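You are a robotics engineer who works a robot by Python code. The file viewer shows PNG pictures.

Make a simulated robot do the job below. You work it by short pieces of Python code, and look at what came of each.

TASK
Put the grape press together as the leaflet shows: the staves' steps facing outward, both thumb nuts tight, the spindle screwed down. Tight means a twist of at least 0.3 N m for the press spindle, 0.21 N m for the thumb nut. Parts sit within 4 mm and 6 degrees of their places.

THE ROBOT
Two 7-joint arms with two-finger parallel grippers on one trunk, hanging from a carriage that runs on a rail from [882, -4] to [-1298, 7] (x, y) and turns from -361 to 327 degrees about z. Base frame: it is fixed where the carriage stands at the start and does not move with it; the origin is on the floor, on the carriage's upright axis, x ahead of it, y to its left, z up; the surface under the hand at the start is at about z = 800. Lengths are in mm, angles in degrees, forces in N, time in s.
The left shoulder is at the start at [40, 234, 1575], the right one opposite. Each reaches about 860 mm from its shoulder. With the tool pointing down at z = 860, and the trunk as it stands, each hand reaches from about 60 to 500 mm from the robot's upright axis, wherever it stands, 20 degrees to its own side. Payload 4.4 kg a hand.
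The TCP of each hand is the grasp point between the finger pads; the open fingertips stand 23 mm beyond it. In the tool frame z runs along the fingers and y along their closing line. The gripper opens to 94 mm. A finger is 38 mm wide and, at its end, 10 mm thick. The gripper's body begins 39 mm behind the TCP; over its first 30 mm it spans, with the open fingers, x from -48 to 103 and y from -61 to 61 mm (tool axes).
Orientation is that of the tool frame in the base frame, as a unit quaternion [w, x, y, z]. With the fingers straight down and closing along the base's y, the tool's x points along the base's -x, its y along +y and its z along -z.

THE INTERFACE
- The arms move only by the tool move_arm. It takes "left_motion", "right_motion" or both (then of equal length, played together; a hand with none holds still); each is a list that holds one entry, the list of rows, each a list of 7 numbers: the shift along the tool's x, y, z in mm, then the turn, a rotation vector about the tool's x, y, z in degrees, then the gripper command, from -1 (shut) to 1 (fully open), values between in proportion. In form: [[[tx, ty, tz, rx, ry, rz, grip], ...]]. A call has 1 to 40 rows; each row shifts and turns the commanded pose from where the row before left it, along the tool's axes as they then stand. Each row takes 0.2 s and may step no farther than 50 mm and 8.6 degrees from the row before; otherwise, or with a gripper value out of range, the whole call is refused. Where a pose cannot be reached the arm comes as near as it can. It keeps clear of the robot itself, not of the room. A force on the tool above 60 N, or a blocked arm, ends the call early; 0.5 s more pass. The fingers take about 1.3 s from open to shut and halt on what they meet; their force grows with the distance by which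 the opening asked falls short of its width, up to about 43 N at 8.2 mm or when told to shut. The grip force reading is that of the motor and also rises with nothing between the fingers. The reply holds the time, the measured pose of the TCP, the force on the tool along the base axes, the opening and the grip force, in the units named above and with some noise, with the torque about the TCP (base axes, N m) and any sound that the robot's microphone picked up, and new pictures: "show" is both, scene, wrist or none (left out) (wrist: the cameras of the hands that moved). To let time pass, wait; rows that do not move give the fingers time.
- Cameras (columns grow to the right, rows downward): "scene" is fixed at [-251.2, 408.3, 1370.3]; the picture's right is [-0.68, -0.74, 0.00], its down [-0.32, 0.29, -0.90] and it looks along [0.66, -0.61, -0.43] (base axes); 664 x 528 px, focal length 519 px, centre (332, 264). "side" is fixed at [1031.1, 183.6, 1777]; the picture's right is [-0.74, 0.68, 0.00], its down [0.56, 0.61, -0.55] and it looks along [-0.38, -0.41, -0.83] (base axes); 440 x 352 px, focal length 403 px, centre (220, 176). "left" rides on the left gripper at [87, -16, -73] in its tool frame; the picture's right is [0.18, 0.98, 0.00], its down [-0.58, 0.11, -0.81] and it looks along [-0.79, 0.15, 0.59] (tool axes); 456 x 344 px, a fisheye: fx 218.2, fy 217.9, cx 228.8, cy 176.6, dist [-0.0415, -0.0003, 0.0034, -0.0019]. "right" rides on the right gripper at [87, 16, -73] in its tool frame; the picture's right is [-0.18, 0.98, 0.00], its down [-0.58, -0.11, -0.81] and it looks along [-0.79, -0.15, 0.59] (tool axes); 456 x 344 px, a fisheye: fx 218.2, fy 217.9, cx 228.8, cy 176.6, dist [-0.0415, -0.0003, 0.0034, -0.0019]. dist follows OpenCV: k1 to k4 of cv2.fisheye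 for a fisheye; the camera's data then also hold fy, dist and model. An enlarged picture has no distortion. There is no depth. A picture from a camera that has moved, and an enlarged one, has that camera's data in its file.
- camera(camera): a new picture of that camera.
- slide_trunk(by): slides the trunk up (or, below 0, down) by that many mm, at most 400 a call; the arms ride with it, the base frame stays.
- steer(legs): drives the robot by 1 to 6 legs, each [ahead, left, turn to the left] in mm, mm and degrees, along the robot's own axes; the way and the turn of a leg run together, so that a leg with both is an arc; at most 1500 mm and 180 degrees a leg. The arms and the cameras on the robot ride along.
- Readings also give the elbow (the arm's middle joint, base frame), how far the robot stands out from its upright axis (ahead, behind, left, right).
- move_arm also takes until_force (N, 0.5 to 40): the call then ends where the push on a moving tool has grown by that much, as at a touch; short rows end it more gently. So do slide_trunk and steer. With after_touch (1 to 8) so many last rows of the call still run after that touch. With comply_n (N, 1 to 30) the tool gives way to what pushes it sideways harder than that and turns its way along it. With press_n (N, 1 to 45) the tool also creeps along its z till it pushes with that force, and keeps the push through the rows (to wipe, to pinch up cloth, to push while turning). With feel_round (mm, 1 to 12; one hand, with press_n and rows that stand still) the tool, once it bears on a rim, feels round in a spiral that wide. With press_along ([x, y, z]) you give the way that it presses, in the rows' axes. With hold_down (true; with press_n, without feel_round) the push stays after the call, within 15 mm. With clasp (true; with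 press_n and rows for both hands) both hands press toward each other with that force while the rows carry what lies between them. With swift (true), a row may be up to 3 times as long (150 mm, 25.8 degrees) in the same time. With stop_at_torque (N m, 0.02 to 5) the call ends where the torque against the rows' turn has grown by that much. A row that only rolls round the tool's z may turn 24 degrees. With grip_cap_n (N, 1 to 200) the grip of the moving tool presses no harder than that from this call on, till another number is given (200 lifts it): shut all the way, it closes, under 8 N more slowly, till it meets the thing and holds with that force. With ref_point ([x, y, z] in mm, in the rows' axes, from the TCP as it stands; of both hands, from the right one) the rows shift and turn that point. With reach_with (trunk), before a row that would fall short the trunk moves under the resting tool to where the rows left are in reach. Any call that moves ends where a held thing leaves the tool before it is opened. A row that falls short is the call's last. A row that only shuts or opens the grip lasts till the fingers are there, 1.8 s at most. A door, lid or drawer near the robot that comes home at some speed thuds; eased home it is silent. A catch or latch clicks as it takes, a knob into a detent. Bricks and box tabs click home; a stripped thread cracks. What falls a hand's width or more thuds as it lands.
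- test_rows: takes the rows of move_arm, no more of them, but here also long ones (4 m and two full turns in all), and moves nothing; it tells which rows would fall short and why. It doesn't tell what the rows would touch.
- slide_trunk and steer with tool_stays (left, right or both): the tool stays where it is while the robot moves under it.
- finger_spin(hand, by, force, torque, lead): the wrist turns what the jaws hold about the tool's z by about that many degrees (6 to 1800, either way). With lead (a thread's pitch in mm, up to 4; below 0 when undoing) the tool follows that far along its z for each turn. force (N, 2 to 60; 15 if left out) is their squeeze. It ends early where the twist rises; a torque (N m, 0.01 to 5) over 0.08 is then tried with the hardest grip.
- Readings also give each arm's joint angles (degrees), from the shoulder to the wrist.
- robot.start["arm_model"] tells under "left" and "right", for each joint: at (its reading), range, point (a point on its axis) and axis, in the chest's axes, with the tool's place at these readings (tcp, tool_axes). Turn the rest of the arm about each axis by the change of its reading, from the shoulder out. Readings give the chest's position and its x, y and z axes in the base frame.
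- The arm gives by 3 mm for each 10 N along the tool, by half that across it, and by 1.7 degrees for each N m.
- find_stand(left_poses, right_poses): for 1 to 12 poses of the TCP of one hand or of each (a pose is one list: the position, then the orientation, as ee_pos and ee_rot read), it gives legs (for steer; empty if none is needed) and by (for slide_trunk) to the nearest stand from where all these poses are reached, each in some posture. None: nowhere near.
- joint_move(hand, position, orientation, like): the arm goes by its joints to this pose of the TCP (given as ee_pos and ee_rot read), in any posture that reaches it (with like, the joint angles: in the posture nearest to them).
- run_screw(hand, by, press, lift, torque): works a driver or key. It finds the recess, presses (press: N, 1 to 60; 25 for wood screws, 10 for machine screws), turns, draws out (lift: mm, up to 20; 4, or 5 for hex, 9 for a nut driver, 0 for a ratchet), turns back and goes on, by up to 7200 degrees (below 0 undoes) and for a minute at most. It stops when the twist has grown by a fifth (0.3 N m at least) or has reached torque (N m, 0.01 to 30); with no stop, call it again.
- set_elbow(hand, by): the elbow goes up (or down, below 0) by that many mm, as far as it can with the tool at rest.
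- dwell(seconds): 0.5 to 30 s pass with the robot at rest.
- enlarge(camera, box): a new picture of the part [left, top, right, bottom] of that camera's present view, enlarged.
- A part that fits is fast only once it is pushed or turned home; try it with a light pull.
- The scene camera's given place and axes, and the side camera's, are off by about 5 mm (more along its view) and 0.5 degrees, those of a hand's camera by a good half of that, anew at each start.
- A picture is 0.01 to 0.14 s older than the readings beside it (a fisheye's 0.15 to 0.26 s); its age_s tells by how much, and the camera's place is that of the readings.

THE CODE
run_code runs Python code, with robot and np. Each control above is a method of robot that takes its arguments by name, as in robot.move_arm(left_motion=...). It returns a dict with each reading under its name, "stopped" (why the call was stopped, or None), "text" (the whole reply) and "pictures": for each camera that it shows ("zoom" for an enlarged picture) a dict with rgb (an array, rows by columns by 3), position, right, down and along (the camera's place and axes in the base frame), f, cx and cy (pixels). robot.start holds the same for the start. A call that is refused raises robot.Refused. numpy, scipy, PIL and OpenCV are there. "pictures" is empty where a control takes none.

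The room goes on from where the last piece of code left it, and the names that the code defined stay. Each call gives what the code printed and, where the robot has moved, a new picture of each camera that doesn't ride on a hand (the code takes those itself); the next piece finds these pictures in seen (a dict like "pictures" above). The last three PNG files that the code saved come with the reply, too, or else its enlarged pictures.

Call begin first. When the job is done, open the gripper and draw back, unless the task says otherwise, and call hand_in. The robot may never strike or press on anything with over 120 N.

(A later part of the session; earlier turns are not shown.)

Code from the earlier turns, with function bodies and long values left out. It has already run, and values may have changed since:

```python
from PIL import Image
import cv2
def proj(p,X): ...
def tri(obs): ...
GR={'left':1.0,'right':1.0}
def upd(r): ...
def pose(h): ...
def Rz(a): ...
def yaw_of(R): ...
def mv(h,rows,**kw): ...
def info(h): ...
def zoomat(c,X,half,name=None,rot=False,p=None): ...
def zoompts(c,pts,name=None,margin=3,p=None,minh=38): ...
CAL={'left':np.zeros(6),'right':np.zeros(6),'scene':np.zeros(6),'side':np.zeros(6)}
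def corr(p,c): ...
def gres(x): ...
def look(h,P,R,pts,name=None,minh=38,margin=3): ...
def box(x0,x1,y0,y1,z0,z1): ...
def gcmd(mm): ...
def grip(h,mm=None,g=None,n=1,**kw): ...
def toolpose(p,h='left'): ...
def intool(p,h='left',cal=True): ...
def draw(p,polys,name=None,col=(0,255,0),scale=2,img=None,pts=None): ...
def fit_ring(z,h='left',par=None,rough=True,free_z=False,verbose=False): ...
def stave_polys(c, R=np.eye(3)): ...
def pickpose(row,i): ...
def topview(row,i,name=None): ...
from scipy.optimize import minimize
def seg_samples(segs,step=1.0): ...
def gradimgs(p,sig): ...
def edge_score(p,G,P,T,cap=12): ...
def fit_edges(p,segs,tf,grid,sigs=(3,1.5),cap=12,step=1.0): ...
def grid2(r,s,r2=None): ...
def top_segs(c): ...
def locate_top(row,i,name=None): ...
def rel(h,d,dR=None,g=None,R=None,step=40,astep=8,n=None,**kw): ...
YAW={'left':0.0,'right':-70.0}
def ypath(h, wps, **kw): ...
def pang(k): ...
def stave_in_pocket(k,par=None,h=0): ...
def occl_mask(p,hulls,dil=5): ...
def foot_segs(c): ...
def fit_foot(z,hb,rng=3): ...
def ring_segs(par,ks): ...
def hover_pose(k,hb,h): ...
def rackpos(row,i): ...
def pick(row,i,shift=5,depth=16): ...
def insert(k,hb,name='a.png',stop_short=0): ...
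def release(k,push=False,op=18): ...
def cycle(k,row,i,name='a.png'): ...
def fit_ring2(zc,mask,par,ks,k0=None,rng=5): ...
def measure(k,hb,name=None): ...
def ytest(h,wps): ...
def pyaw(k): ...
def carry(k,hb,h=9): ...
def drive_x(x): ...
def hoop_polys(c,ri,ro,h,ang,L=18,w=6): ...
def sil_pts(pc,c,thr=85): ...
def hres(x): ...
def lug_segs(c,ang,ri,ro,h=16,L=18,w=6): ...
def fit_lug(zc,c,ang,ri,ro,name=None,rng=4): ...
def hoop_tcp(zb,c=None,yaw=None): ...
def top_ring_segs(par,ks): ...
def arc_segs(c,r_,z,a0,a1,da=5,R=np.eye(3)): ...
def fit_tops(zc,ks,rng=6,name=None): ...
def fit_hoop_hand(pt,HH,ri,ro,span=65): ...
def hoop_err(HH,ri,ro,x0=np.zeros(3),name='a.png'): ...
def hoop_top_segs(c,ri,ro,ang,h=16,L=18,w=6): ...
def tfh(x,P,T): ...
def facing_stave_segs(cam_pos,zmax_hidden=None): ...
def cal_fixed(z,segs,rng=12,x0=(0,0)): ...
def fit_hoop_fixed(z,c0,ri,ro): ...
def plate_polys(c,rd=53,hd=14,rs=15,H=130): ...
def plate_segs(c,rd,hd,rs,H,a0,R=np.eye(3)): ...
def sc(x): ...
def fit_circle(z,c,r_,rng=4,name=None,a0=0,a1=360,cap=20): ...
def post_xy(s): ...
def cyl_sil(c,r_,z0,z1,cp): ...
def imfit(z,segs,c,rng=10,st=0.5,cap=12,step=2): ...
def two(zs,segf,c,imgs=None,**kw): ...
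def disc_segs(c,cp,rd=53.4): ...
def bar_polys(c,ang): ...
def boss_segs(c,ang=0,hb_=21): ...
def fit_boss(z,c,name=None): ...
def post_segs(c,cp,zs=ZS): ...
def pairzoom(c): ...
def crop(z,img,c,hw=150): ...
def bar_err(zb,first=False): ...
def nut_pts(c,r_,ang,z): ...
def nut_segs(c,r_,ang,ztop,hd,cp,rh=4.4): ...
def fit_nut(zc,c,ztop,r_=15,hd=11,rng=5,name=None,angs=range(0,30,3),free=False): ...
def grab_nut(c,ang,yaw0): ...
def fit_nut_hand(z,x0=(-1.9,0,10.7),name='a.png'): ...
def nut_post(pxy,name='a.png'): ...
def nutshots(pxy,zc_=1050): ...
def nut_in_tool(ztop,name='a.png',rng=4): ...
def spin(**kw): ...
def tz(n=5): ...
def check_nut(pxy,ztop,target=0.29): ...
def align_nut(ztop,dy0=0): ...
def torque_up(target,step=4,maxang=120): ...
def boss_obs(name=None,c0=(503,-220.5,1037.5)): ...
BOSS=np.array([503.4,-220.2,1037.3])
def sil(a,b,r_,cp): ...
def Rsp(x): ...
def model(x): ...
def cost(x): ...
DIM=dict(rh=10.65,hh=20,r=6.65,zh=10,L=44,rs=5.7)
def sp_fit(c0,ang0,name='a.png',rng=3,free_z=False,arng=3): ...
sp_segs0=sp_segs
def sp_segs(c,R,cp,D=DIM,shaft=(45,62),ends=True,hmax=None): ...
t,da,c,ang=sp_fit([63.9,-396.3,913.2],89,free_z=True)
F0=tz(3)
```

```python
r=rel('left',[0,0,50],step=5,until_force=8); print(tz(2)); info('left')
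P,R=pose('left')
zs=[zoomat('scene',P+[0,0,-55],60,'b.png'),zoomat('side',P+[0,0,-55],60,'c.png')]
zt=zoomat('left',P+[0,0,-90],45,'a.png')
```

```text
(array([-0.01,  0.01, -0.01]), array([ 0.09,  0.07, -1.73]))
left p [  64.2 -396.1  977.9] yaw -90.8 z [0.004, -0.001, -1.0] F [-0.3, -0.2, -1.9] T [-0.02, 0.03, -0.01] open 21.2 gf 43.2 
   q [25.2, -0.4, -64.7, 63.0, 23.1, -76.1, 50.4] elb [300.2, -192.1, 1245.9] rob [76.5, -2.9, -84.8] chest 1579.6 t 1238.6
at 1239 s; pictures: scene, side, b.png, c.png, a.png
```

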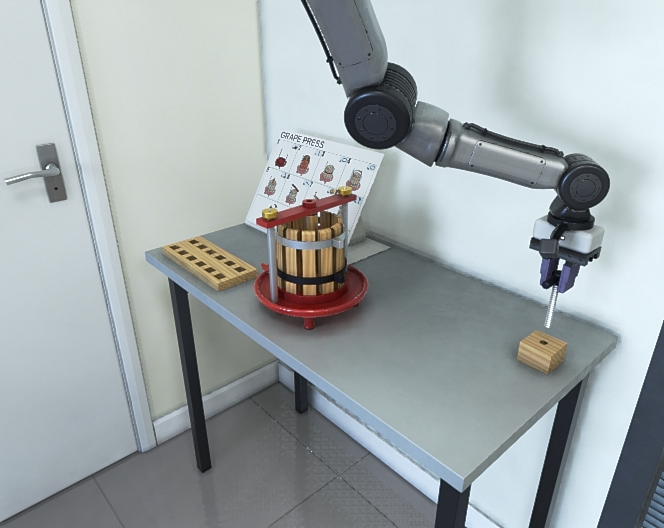

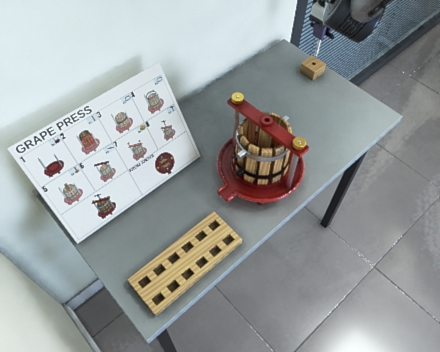

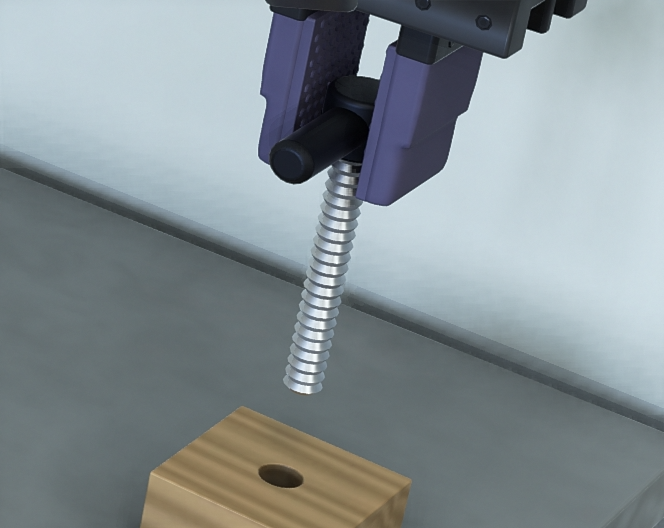

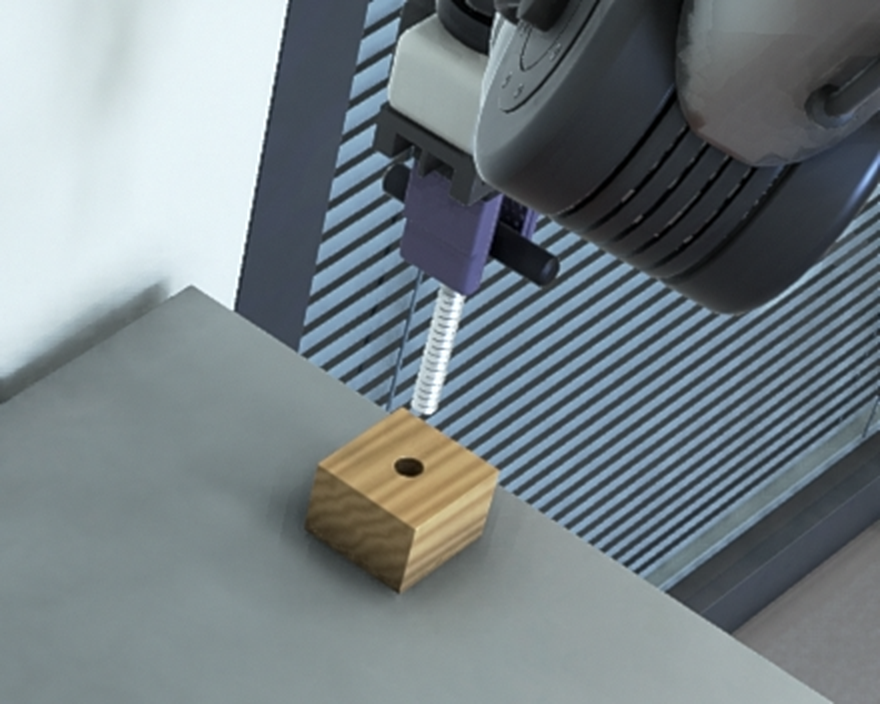

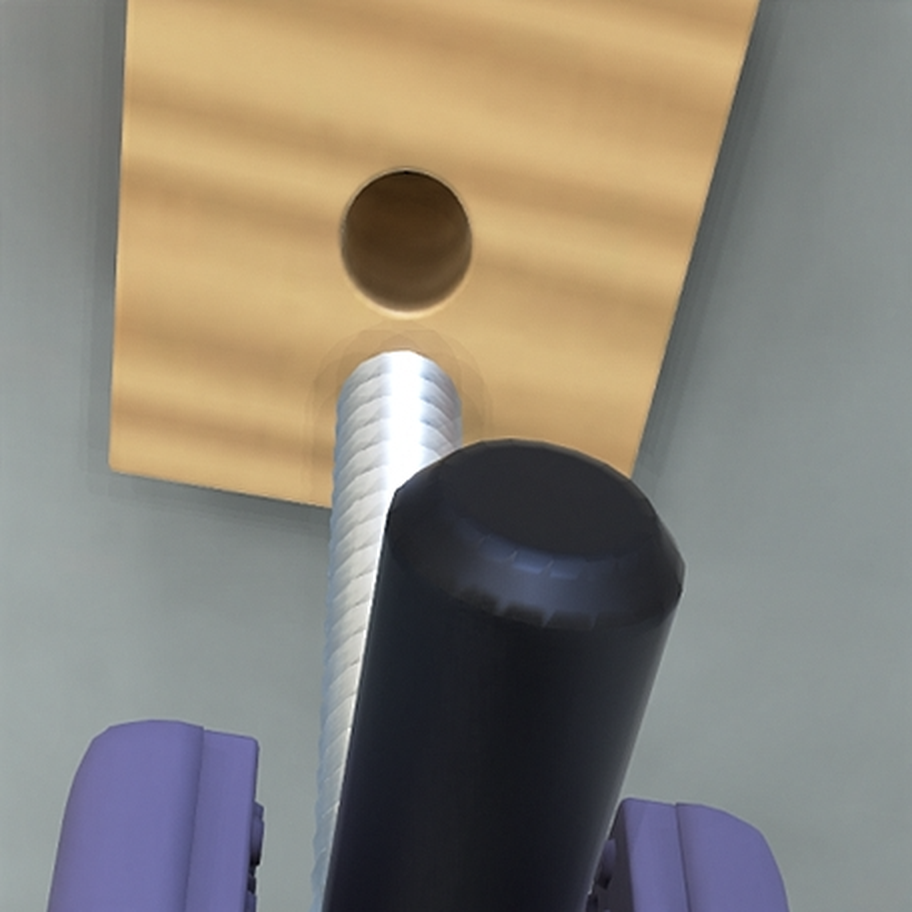

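```python
a,b=corr(zs[0],CAL['scene']),corr(zs[1],CAL['side'])
tp,_=tri([(a,303,387),(b,424/2,409/2)]); ho,_=tri([(a,281,476),(b,409/2,467/2)]); print(tp,ho,tp-ho)
# pitch along the scene image
zz=np.arange(tp[2]+2,tp[2]+82,0.1); ax=np.stack([np.full_like(zz,tp[0]),np.full_like(zz,tp[1]),zz],1); uv=proj(a,ax)
g=a['rgb'].astype(np.float32).mean(2); pr=cv2.remap(g,(uv[:,0]-.5).astype(np.float32)[None],(uv[:,1]-.5).astype(np.float32)[None],cv2.INTER_LINEAR)[0]; pr-=pr.mean()
ps=np.arange(2,7,0.01); amp=[abs((pr*np.exp(2j*np.pi*zz/p)).sum()) for p in ps]; print('pitch',ps[np.argmax(amp)])
print(ytest('left',[([70,-380,1080],None),([200,-300,1175],None),([503.4,-220.2,1175],-92),(None,20),([503.4,-220.2,1130],None),(None,-320)]))
print(robot.start['arm_model']['left'])
```

```text
[  63.62 -394.86  878.61] [  64.26 -394.63  844.87] [-0.65 -0.23 33.74]
pitch 3.9899999999999576
every row is in reach
{'at': [46.38, 8.3, -58.73, 76.38, 42.49, -97.0, 52.56], 'range': [[-66.0, 170.0], [-23.0, 147.0], [-147.0, 147.0], [2.0, 144.0], [-164.0, 164.0], [-115.0, 115.0], [-172.0, 172.0]], 'point': [[40.0, 161.4, 0.0], [40.0, 234.4, 0.0], [120.5, 250.6, -76.7], [322.2, 262.0, -246.6], [403.6, 190.5, -256.8], [537.2, 16.1, -229.8], [537.2, 16.1, -284.8]], 'axis': [[0.0, -1.0, 0.0], [0.6899, 0.0, 0.7239], [-0.7163, -0.1444, 0.6827], [-0.5354, -0.5137, -0.6704], [-0.6035, 0.788, -0.1218], [-0.7939, -0.6081, 0.0], [0.0001, -0.0001, 1.0]], 'slides': [False, False, False, False, False, False, False], 'tcp': [537.2, 16.1, -391.8], 'tool_axes': [[-1.0, -0.0002, 0.0001], [-0.0002, 1.0, 0.0001], [-0.0001, 0.0001, -1.0]]}
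at 1239 s; pictures: scene, side
```

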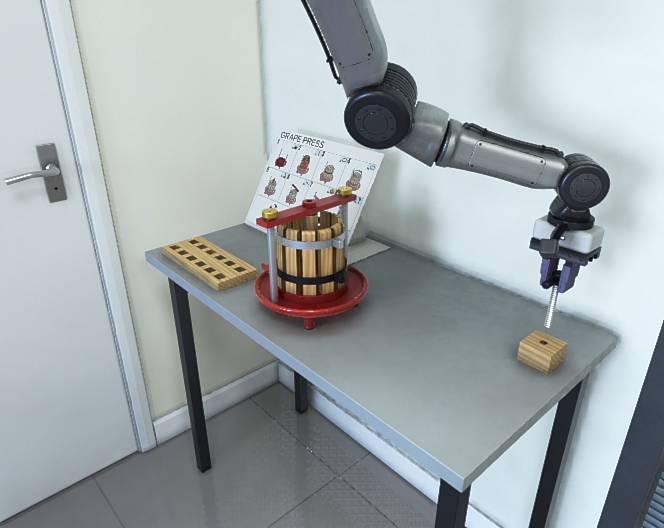

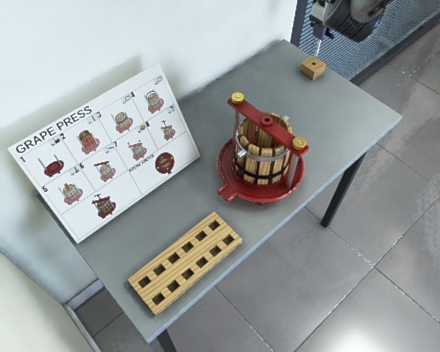

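```python
YAW['left']=-90.8
r=upd(robot.slide_trunk(by=70)); print(r['stopped']); info('left')
ypath('left',[([80,-380,1110],None),([200,-300,1185],-60),([420,-230,1185],-20),([503.4,-220.2,1180],10)],step=30); info('left')
ypath('left',[([503.4,-220.2,1160],None)],step=10); upd(robot.dwell(seconds=0.7)); info('left')
zt=zoomat('left',BOSS+[0,0,10],25,'a.png'); zs=nutshots(BOSS[:2],1048)
```

```text
None
left p [  64.5 -396.1 1031. ] yaw -90.8 z [0.004, -0.001, -1.0] F [-0.2, 0.9, -1.5] T [-0.01, -0.01, -0.04] open 21.2 gf 43.4 
   q [25.4, -0.3, -64.9, 63.2, 23.4, -76.2, 50.6] elb [297.8, -193.2, 1301.1] rob [76.6, -2.9, -84.8] chest 1631.9 t 1239.9
left p [ 500.7 -219.8 1180.2] yaw 10.0 z [-0.002, 0.002, -1.0] F [-0.1, -1.0, -2.6] T [0.02, 0.02, 0.0] open 21.2 gf 43.4 
   q [-27.2, 46.3, 0.5, 121.2, 40.6, -86.1, 116.4] elb [570.3, 95.0, 1387.8] rob [76.5, -2.9, -84.8] chest 1632.3 t 1244.5
left p [ 504.  -222.9 1161.8] yaw 9.9 z [-0.004, -0.0, -1.0] F [0.2, 0.2, -1.5] T [0.03, 0.03, 0.0] open 21.2 gf 43.0 
   q [-26.1, 45.2, -1.1, 117.9, 39.3, -84.0, 114.8] elb [570.3, 92.4, 1381.9] rob [76.5, -2.9, -84.8] chest 1632.3 t 1246.3
at 1246 s; pictures: scene, side, a.png, b.png
```

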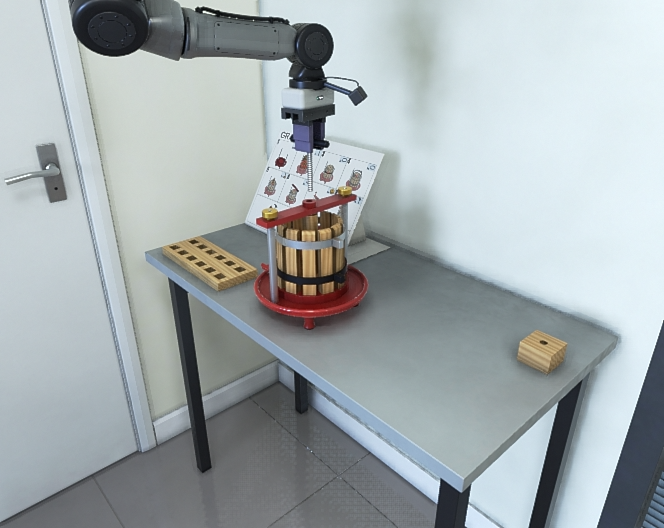

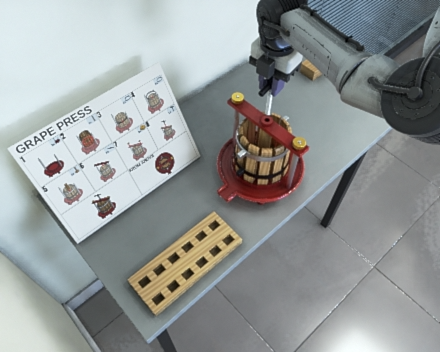

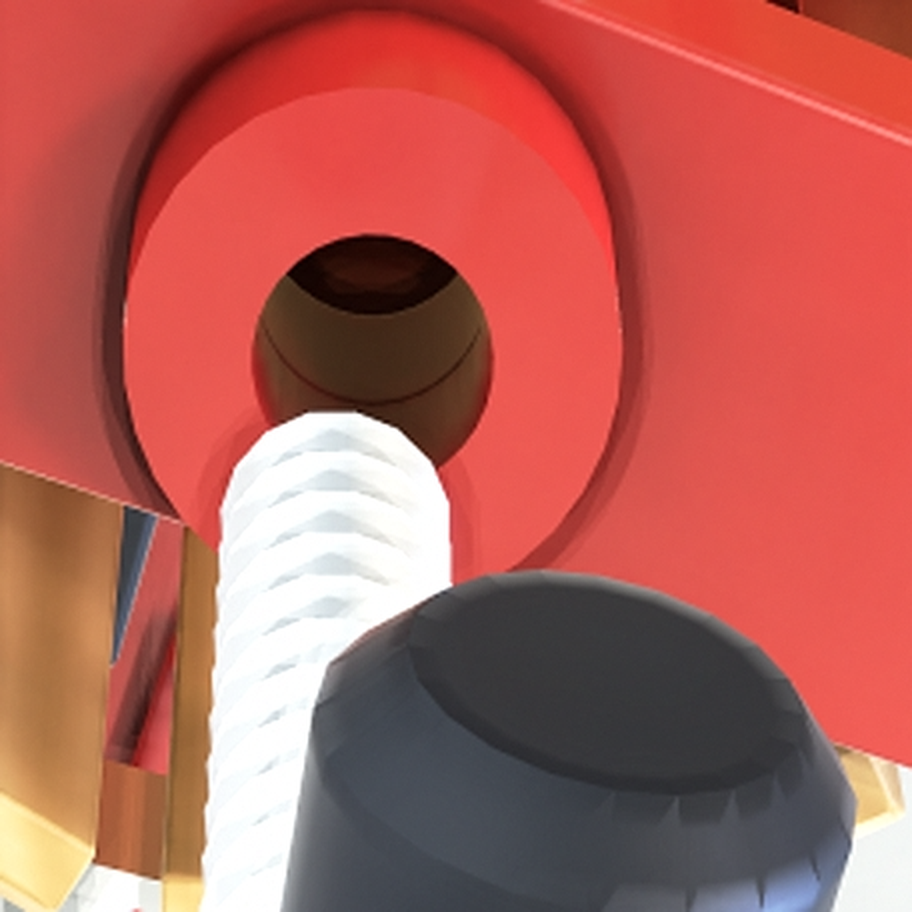

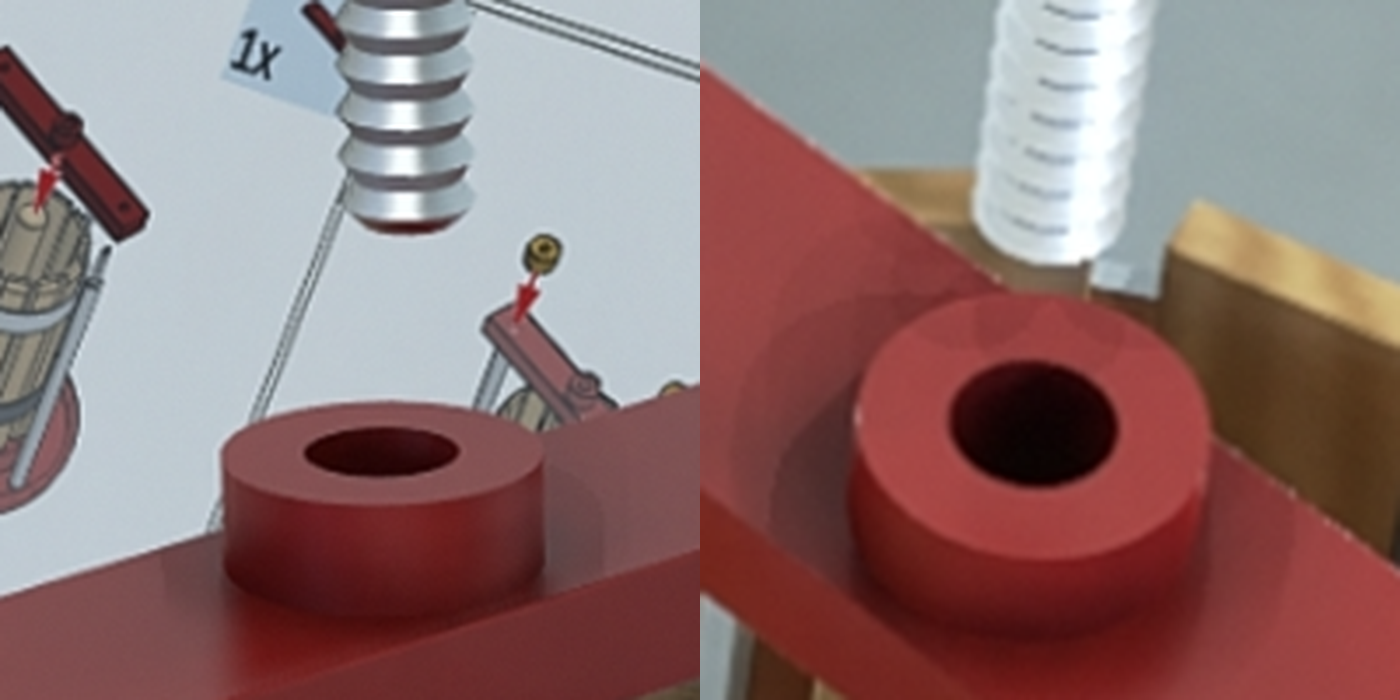

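```python
def shaft_off(ztip,zhi=None,name='c.png',show=True):
    P=pose('left')[0]; zhi=P[2]-30 if zhi is None else zhi; mid=np.r_[BOSS[:2],(1030+zhi)/2]
    zs=[corr(zoomat('scene',mid,62),CAL['scene']),corr(zoomat('side',mid,45),CAL['side'])]; A=[];b=[];sl=[];ims=[]
    for z in zs:
        cp=z['position']; v=cp[:2]-BOSS[:2]; az=np.degrees(np.arctan2(v[1],v[0])); v/=np.linalg.norm(v); n=np.r_[-v[1],v[0],0]
        segs=arc_segs(BOSS,13.65,0,az-140,az+140,10)+arc_segs(BOSS,6.6,0,az-90,az+90,15)+cyl_sil(BOSS,13.65,1029,1036,cp)
        x,s=fit_edges(z,segs,lambda x,P,T:(P+[x[0],x[1],0],T),grid2(6,0.5),sigs=(2,1.2),cap=15); c=BOSS+[x[0],x[1],0]
        zl=max(ztip+2,1042); zz=np.linspace(zl,zhi,5); sg=sum([cyl_sil(c,5.4,zz[i],zz[i+1],cp) for i in range(4)],[])
        tf=lambda y,P,T:(P+np.outer(y[0]+y[1]*(P[:,2]-1037.3)/57.3,n),T)
        y,s2=fit_edges(z,sg,tf,[(a,w) for a in np.arange(-5,5.1,.4) for w in np.arange(-3,3.1,.5)],sigs=(2.5,2),cap=25,step=0.7)
        A.append(n[:2]); b.append(y[0]); sl.append(y[1])
        im=draw(z,[np.array(s_)+[x[0],x[1],0] for s_ in segs]+[tf(y,np.array(s_),None)[0] for s_ in sg],scale=2 if z['rgb'].shape[0]>400 else 3); H,W=im.shape[:2]; ims.append(im[:,W//2-300:W//2+300])
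    off=np.linalg.solve(A,b); tilt=np.linalg.solve(A,sl)
    if show: Image.fromarray(np.hstack(ims)).save(name)
    print('axis - hole',off,' lean (deg, top toward x,y)',tilt); return off,tilt
off,tilt=shaft_off(1059)
```

```text
axis - hole [-0.49 -2.3 ]  lean (deg, top toward x,y) [ 0.03 -0.26]
at 1246 s; pictures: c.png
```

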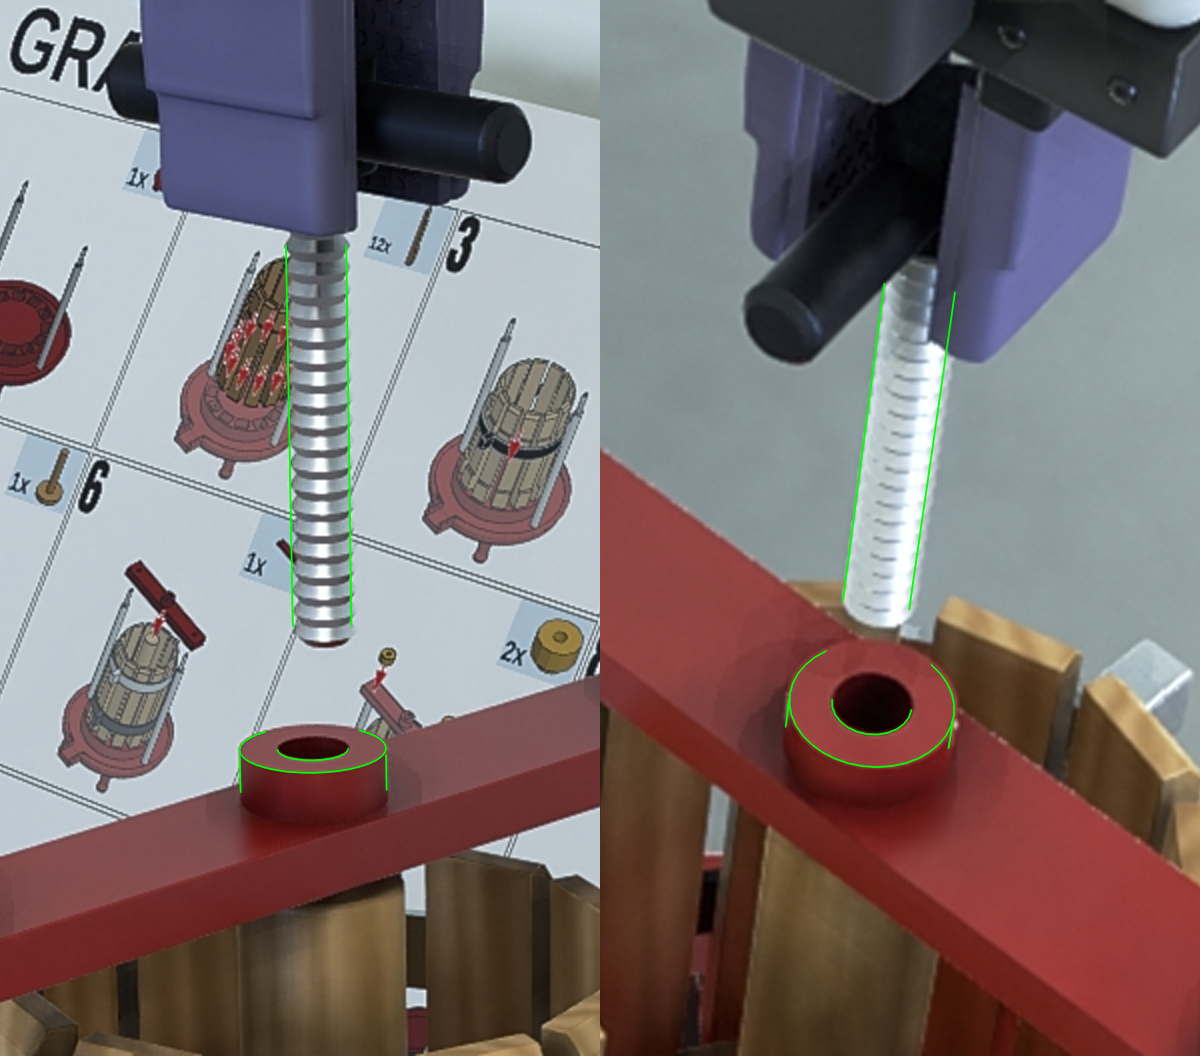

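```python
def shaft_off(ztip,zhi=None,name='c.png',show=True):
    P=pose('left')[0]; zhi=P[2]-42 if zhi is None else zhi; mid=np.r_[BOSS[:2],(1030+zhi)/2]
    zs=[corr(zoomat('scene',mid,62),CAL['scene']),corr(zoomat('side',mid,45),CAL['side'])]; A=[];b=[];sl=[];ims=[]
    for z,r0 in zip(zs,(5.4,6.0)):
        cp=z['position']; v=cp[:2]-BOSS[:2]; az=np.degrees(np.arctan2(v[1],v[0])); v/=np.linalg.norm(v); n=np.r_[-v[1],v[0],0]
        segs=arc_segs(BOSS,13.65,0,az-140,az+140,10)+arc_segs(BOSS,6.6,0,az-90,az+90,15)+cyl_sil(BOSS,13.65,1029,1036,cp)
        x,s=fit_edges(z,segs,lambda x,P,T:(BOSS+(P-BOSS)*[1+x[2]/13,1+x[2]/13,1]+[x[0],x[1],0],T),[(a,b,0) for a,b in grid2(6,0.5)],sigs=(2,1.2),cap=15); c=BOSS+[x[0],x[1],0]
        zl=max(ztip+2,1042); zz=np.linspace(zl,zhi,5); sg=sum([cyl_sil(c,r0,zz[i],zz[i+1],cp) for i in range(4)],[])
        tf=lambda y,P,T:(P+np.outer(y[0]+y[1]*(P[:,2]-1037.3)/57.3+y[2]*np.sign((P-c)@n),n),T)
        y,s2=fit_edges(z,sg,tf,[(a,w,0) for a in np.arange(-5,5.1,.4) for w in np.arange(-3,3.1,.5)],sigs=(2.5,2),cap=25,step=0.7)
        A.append(n[:2]); b.append(y[0]); sl.append(y[1])
        im=draw(z,[BOSS+(np.array(s_)-BOSS)*[1+x[2]/13,1+x[2]/13,1]+[x[0],x[1],0] for s_ in segs]+[tf(y,np.array(s_),None)[0] for s_ in sg],scale=2 if z['rgb'].shape[0]>400 else 3); H,W=im.shape[:2]; ims.append(im[:,W//2-300:W//2+300])
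    off=np.linalg.solve(A,b); tilt=np.linalg.solve(A,sl)
    if show: Image.fromarray(np.hstack(ims)).save(name)
    print('axis - hole',off,' lean (deg, top toward x,y)',tilt); return off,tilt
off,tilt=shaft_off(1059)
rel('left',[-off[0],-off[1],-14],step=5,until_force=5); upd(robot.dwell(seconds=0.7)); info('left')
off,tilt=shaft_off(1045); zt=zoomat('left',BOSS+[0,0,5],25,'a.png')
```

```text
axis - hole [-0.51 -2.47]  lean (deg, top toward x,y) [-0.09 -0.24]
left p [ 507.4 -219.5 1146.3] yaw 9.9 z [-0.004, -0.0, -1.0] F [0.0, 0.9, -2.6] T [-0.02, 0.0, 0.01] open 21.2 gf 43.2 
   q [-26.1, 44.5, -1.8, 115.6, 38.5, -82.1, 113.5] elb [564.8, 96.6, 1375.0] rob [76.5, -2.9, -84.8] chest 1632.3 t 1247.9
axis - hole [ 2.3  -0.36]  lean (deg, top toward x,y) [ 0.38 -0.34]
at 1248 s; pictures: scene, side, c.png, a.png
```

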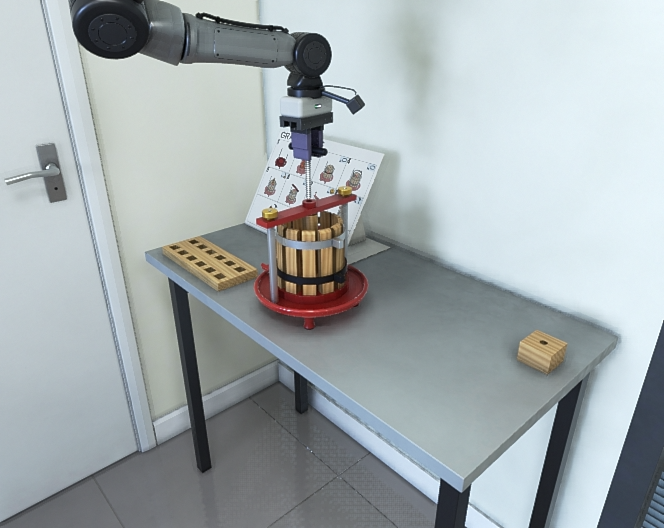

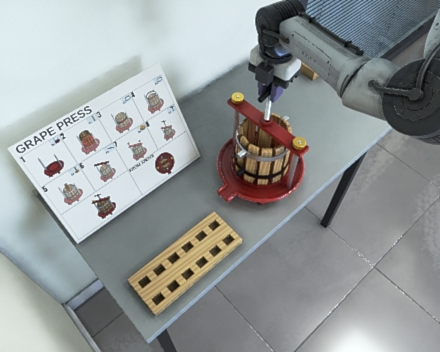

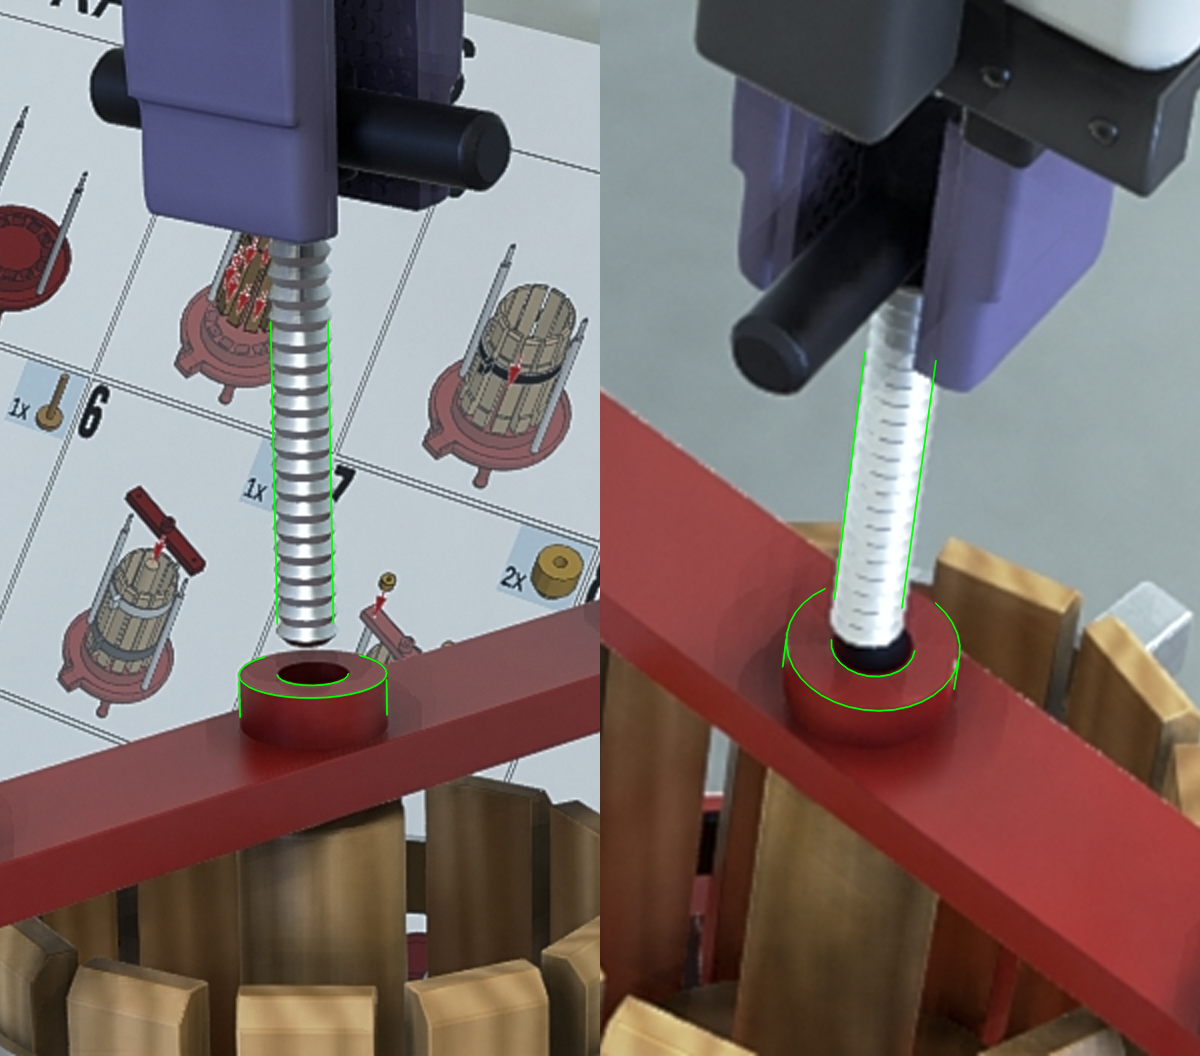

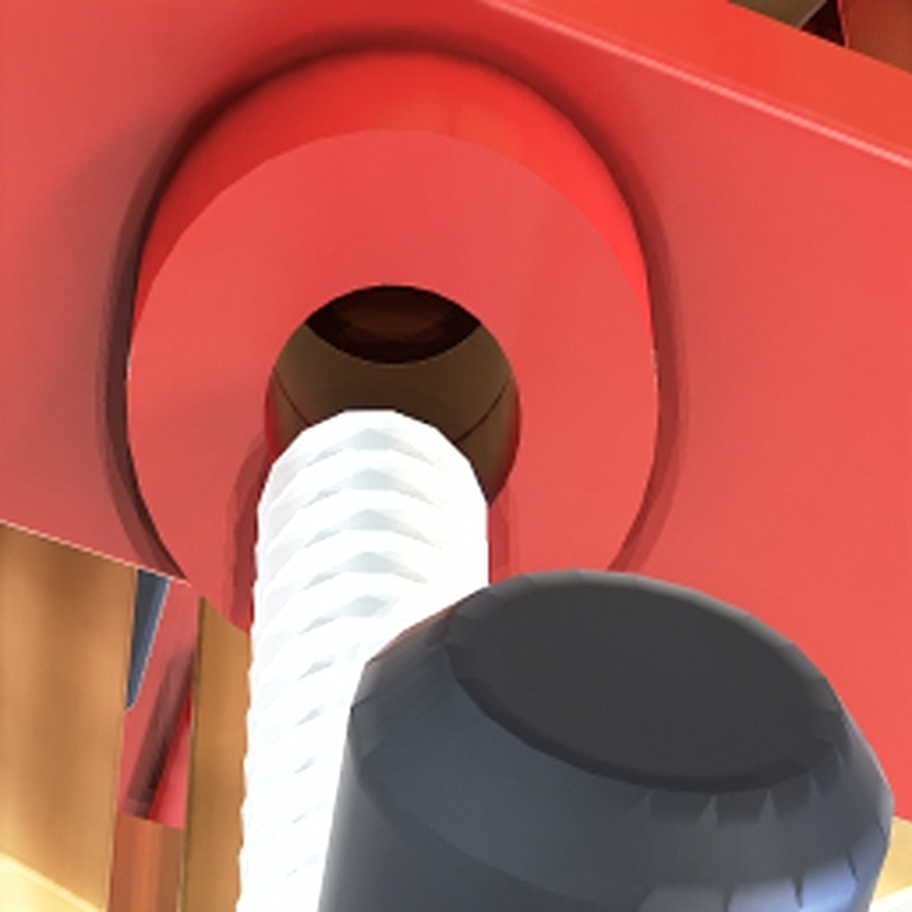

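```python
for it in range(4):
    rel('left',[-off[0]*0.8,-off[1]*0.8,-2.5 if it==0 else 0],until_force=4); upd(robot.dwell(seconds=0.7)); info('left')
    off,tilt=shaft_off(1042)
    if np.hypot(*off)<0.5: break
zt=zoomat('left',BOSS+[0,0,5],25,'a.png')
```

```text
left p [ 504.6 -219.4 1145.1] yaw 9.9 z [-0.004, -0.0, -1.0] F [0.3, 0.1, -2.4] T [0.05, 0.0, 0.0] open 21.2 gf 43.2 
   q [-26.0, 44.1, -2.2, 115.4, 38.0, -81.9, 113.6] elb [561.5, 94.4, 1377.9] rob [76.5, -2.9, -84.8] chest 1632.3 t 1249.2
axis - hole [-0.58  0.4 ]  lean (deg, top toward x,y) [ 0.56 -0.31]
left p [ 505.  -218.7 1143.9] yaw 9.9 z [-0.004, -0.0, -1.0] F [0.0, 0.1, -1.9] T [-0.03, 0.0, 0.04] open 21.2 gf 43.2 
   q [-26.0, 44.1, -2.2, 115.3, 38.0, -81.9, 113.6] elb [561.7, 94.7, 1378.4] rob [76.5, -2.9, -84.8] chest 1632.3 t 1250.3
axis - hole [ 0.11 -0.37]  lean (deg, top toward x,y) [ 0.6  -0.02]
at 1250 s; pictures: scene, side, c.png, a.png
```

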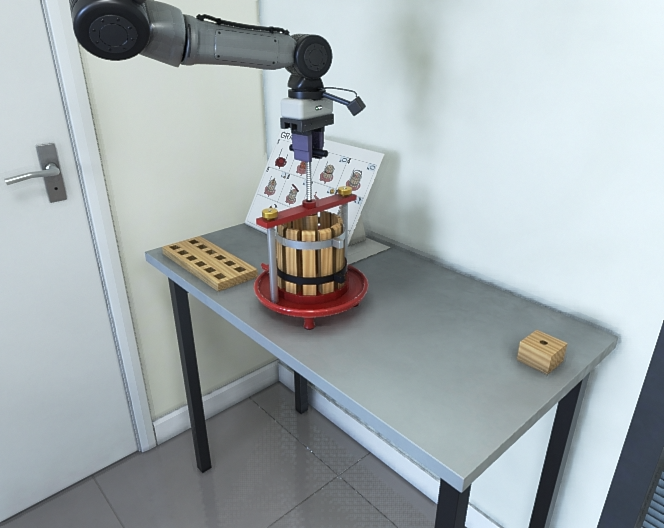

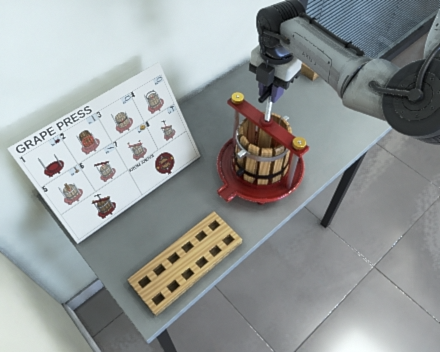

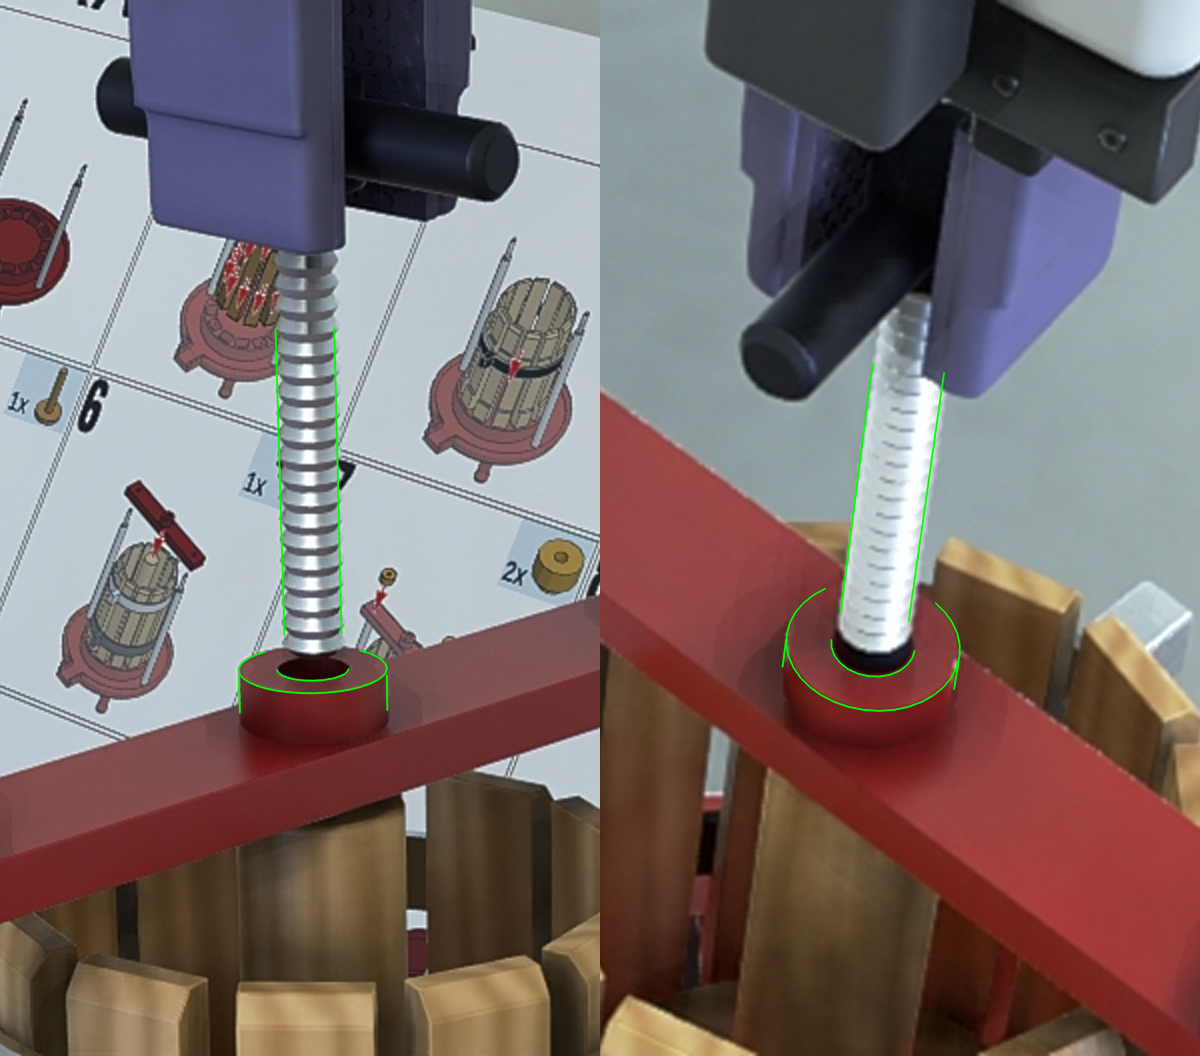

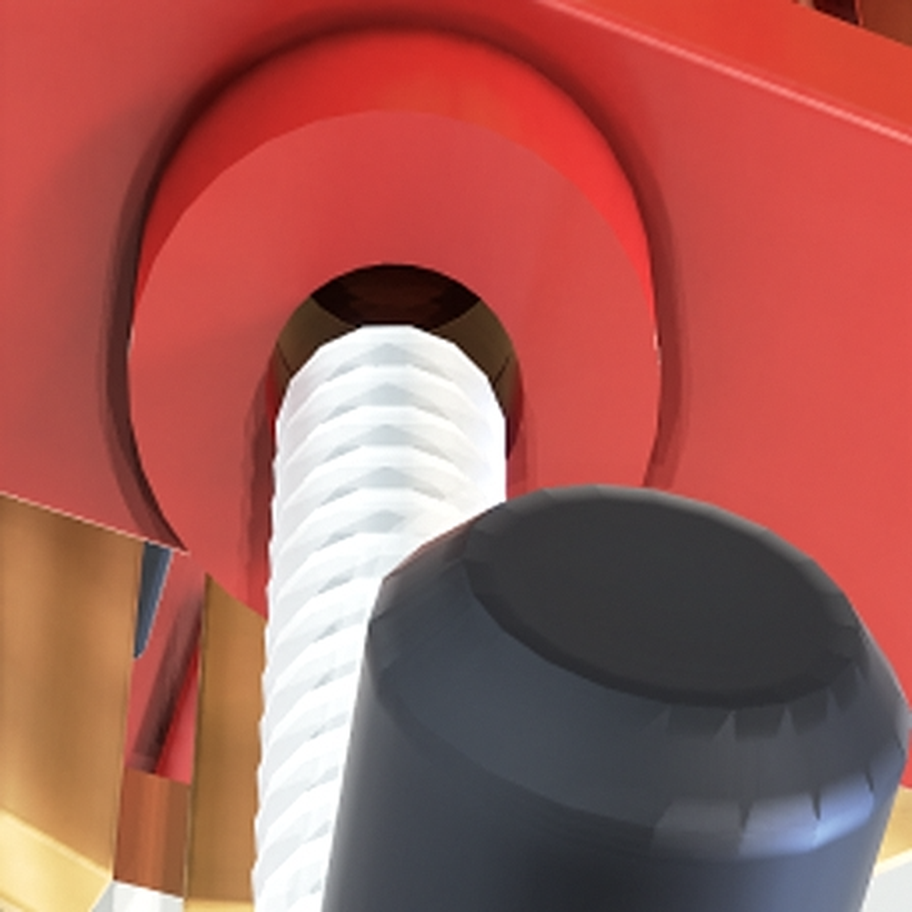

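```python
r=mv('left',[[0,0,1,0,0,0,-1]]*24,until_force=5); print(tz(2)); info('left')
off,tilt=shaft_off(1040); zt=zoomat('left',BOSS+[0,0,5],25,'a.png')
```

```text
STOPPED: stopped in row 11 (left hand): the force on the tool changed by as much as was asked; the commanded pose now lies on the row's line, as far along as the tool got
(array([-0.04, -0.03,  0.02]), array([-0.17, -1.79, -3.09]))
left p [ 505.4 -219.3 1131.9] yaw 9.9 z [-0.004, -0.0, -1.0] F [0.4, -1.8, -3.0] T [-0.03, -0.03, 0.0] open 21.2 gf 42.8 
   q [-25.6, 43.4, -2.9, 113.7, 37.2, -80.6, 112.8] elb [557.9, 93.5, 1373.3] rob [76.5, -2.9, -84.8] chest 1632.3 t 1254.1
axis - hole [-0.    0.03]  lean (deg, top toward x,y) [ 0.61 -0.15]
at 1254 s; pictures: scene, side, c.png, a.png
```

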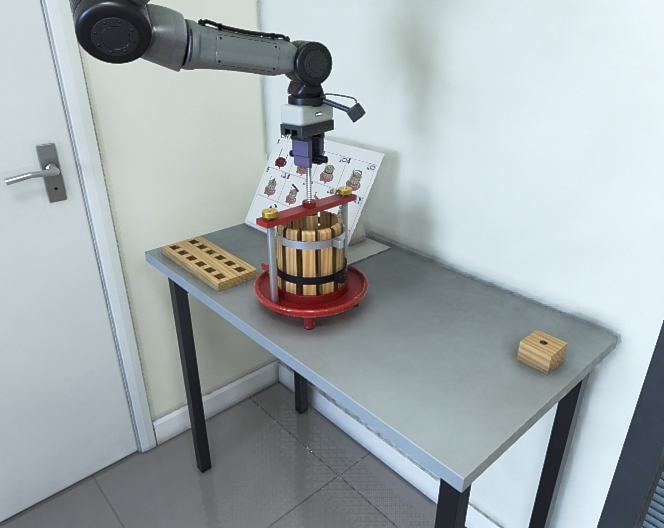

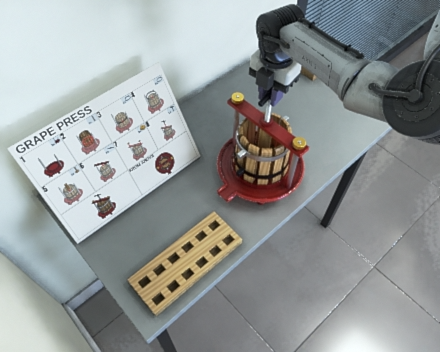

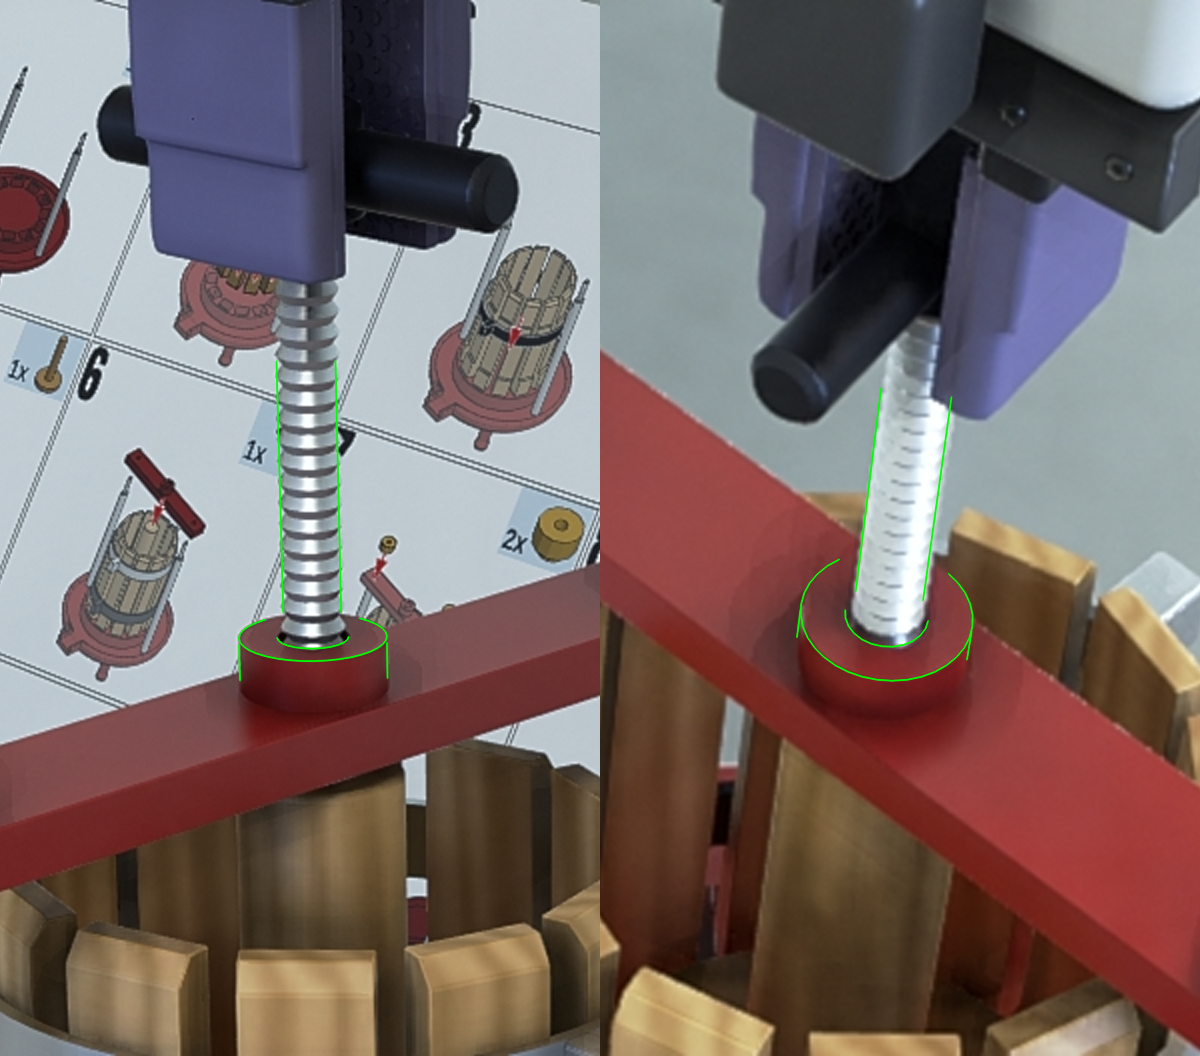

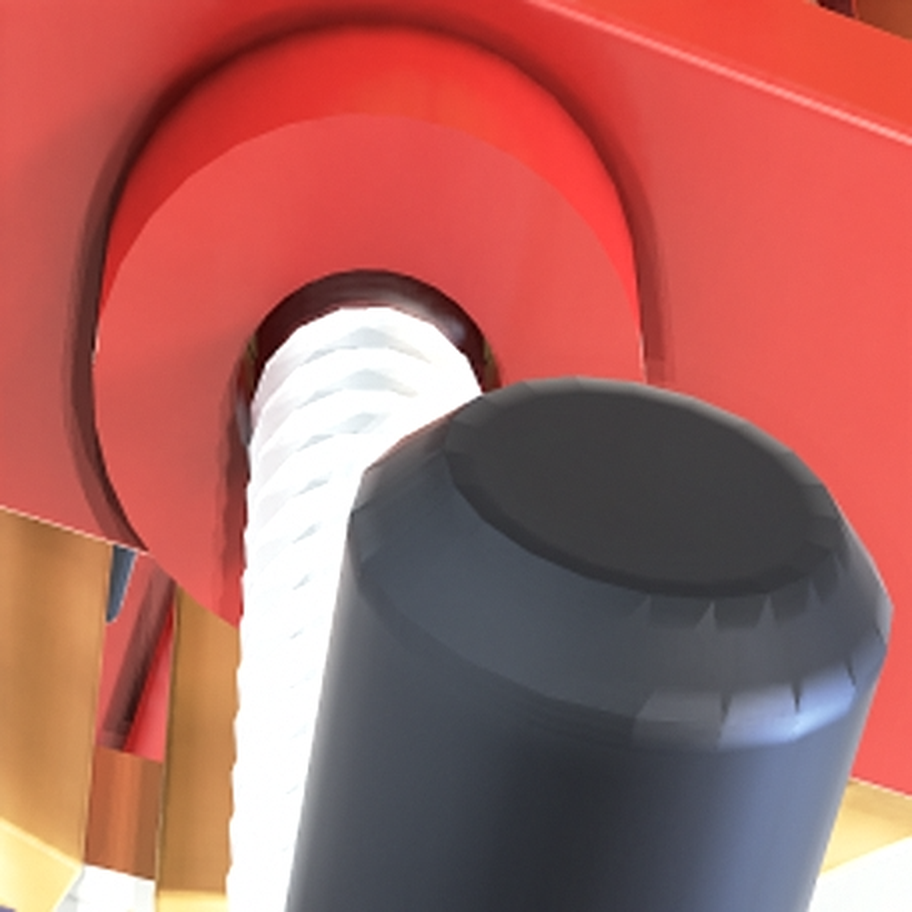

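```python
def hubz():
    P=pose('left')[0]; return P[2]
print(ytest('left',[(None,-300)]))
for k in range(3):
    r=mv('left',[[0,0,4*6.25/360,0,0,6.25,-1]]*16,press_n=3,stop_at_torque=0.25,ref_point=[0.8,0,0]); print(r['left_wrist_torque'],tz(2)); info('left')
    if r['stopped']: break
off,tilt=shaft_off(1040)
```

```text
every row is in reach
[-0.06, 0.01, 0.05] (array([-0.04,  0.01,  0.08]), array([1.96, 2.76, 2.83]))
left p [ 505.7 -219.8 1132.6] yaw -90.3 z [0.0, 0.003, -1.0] F [2.5, 2.3, 2.7] T [-0.04, 0.01, 0.08] open 21.2 gf 42.9 
   q [-15.8, 63.7, -28.2, 113.4, 44.3, -65.0, 31.7] elb [637.4, 32.2, 1451.2] rob [76.5, -2.9, -84.8] chest 1632.3 t 1258.7
[0.0, 0.03, 0.06] (array([0.03, 0.01, 0.04]), array([ 2.32, -1.38, -0.95]))
left p [ 505.1 -219.9 1130.7] yaw 170.1 z [0.004, -0.002, -1.0] F [2.4, -1.7, -1.0] T [0.05, 0.02, 0.02] open 21.2 gf 42.9 
   q [-0.9, 70.8, -49.5, 113.3, 45.4, -57.6, -59.4] elb [659.0, -6.2, 1489.1] rob [76.5, -2.9, -84.8] chest 1632.3 t 1263.3
[0.05, -0.02, 0.06] (array([ 0.  , -0.07,  0.06]), array([ 1.  , -4.06, -1.07]))
left p [ 505.1 -219.1 1129.7] yaw 70.0 z [0.001, -0.004, -1.0] F [0.8, -3.7, -0.4] T [-0.02, -0.05, 0.04] open 21.2 gf 42.8 
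   q [11.9, 73.3, -65.6, 113.2, 45.6, -53.3, -154.9] elb [665.7, -26.5, 1505.2] rob [76.5, -2.9, -84.8] chest 1632.3 t 1267.9
axis - hole [-0.23  0.31]  lean (deg, top toward x,y) [ 0.87 -0.56]
at 1268 s; pictures: scene, side, c.png
```

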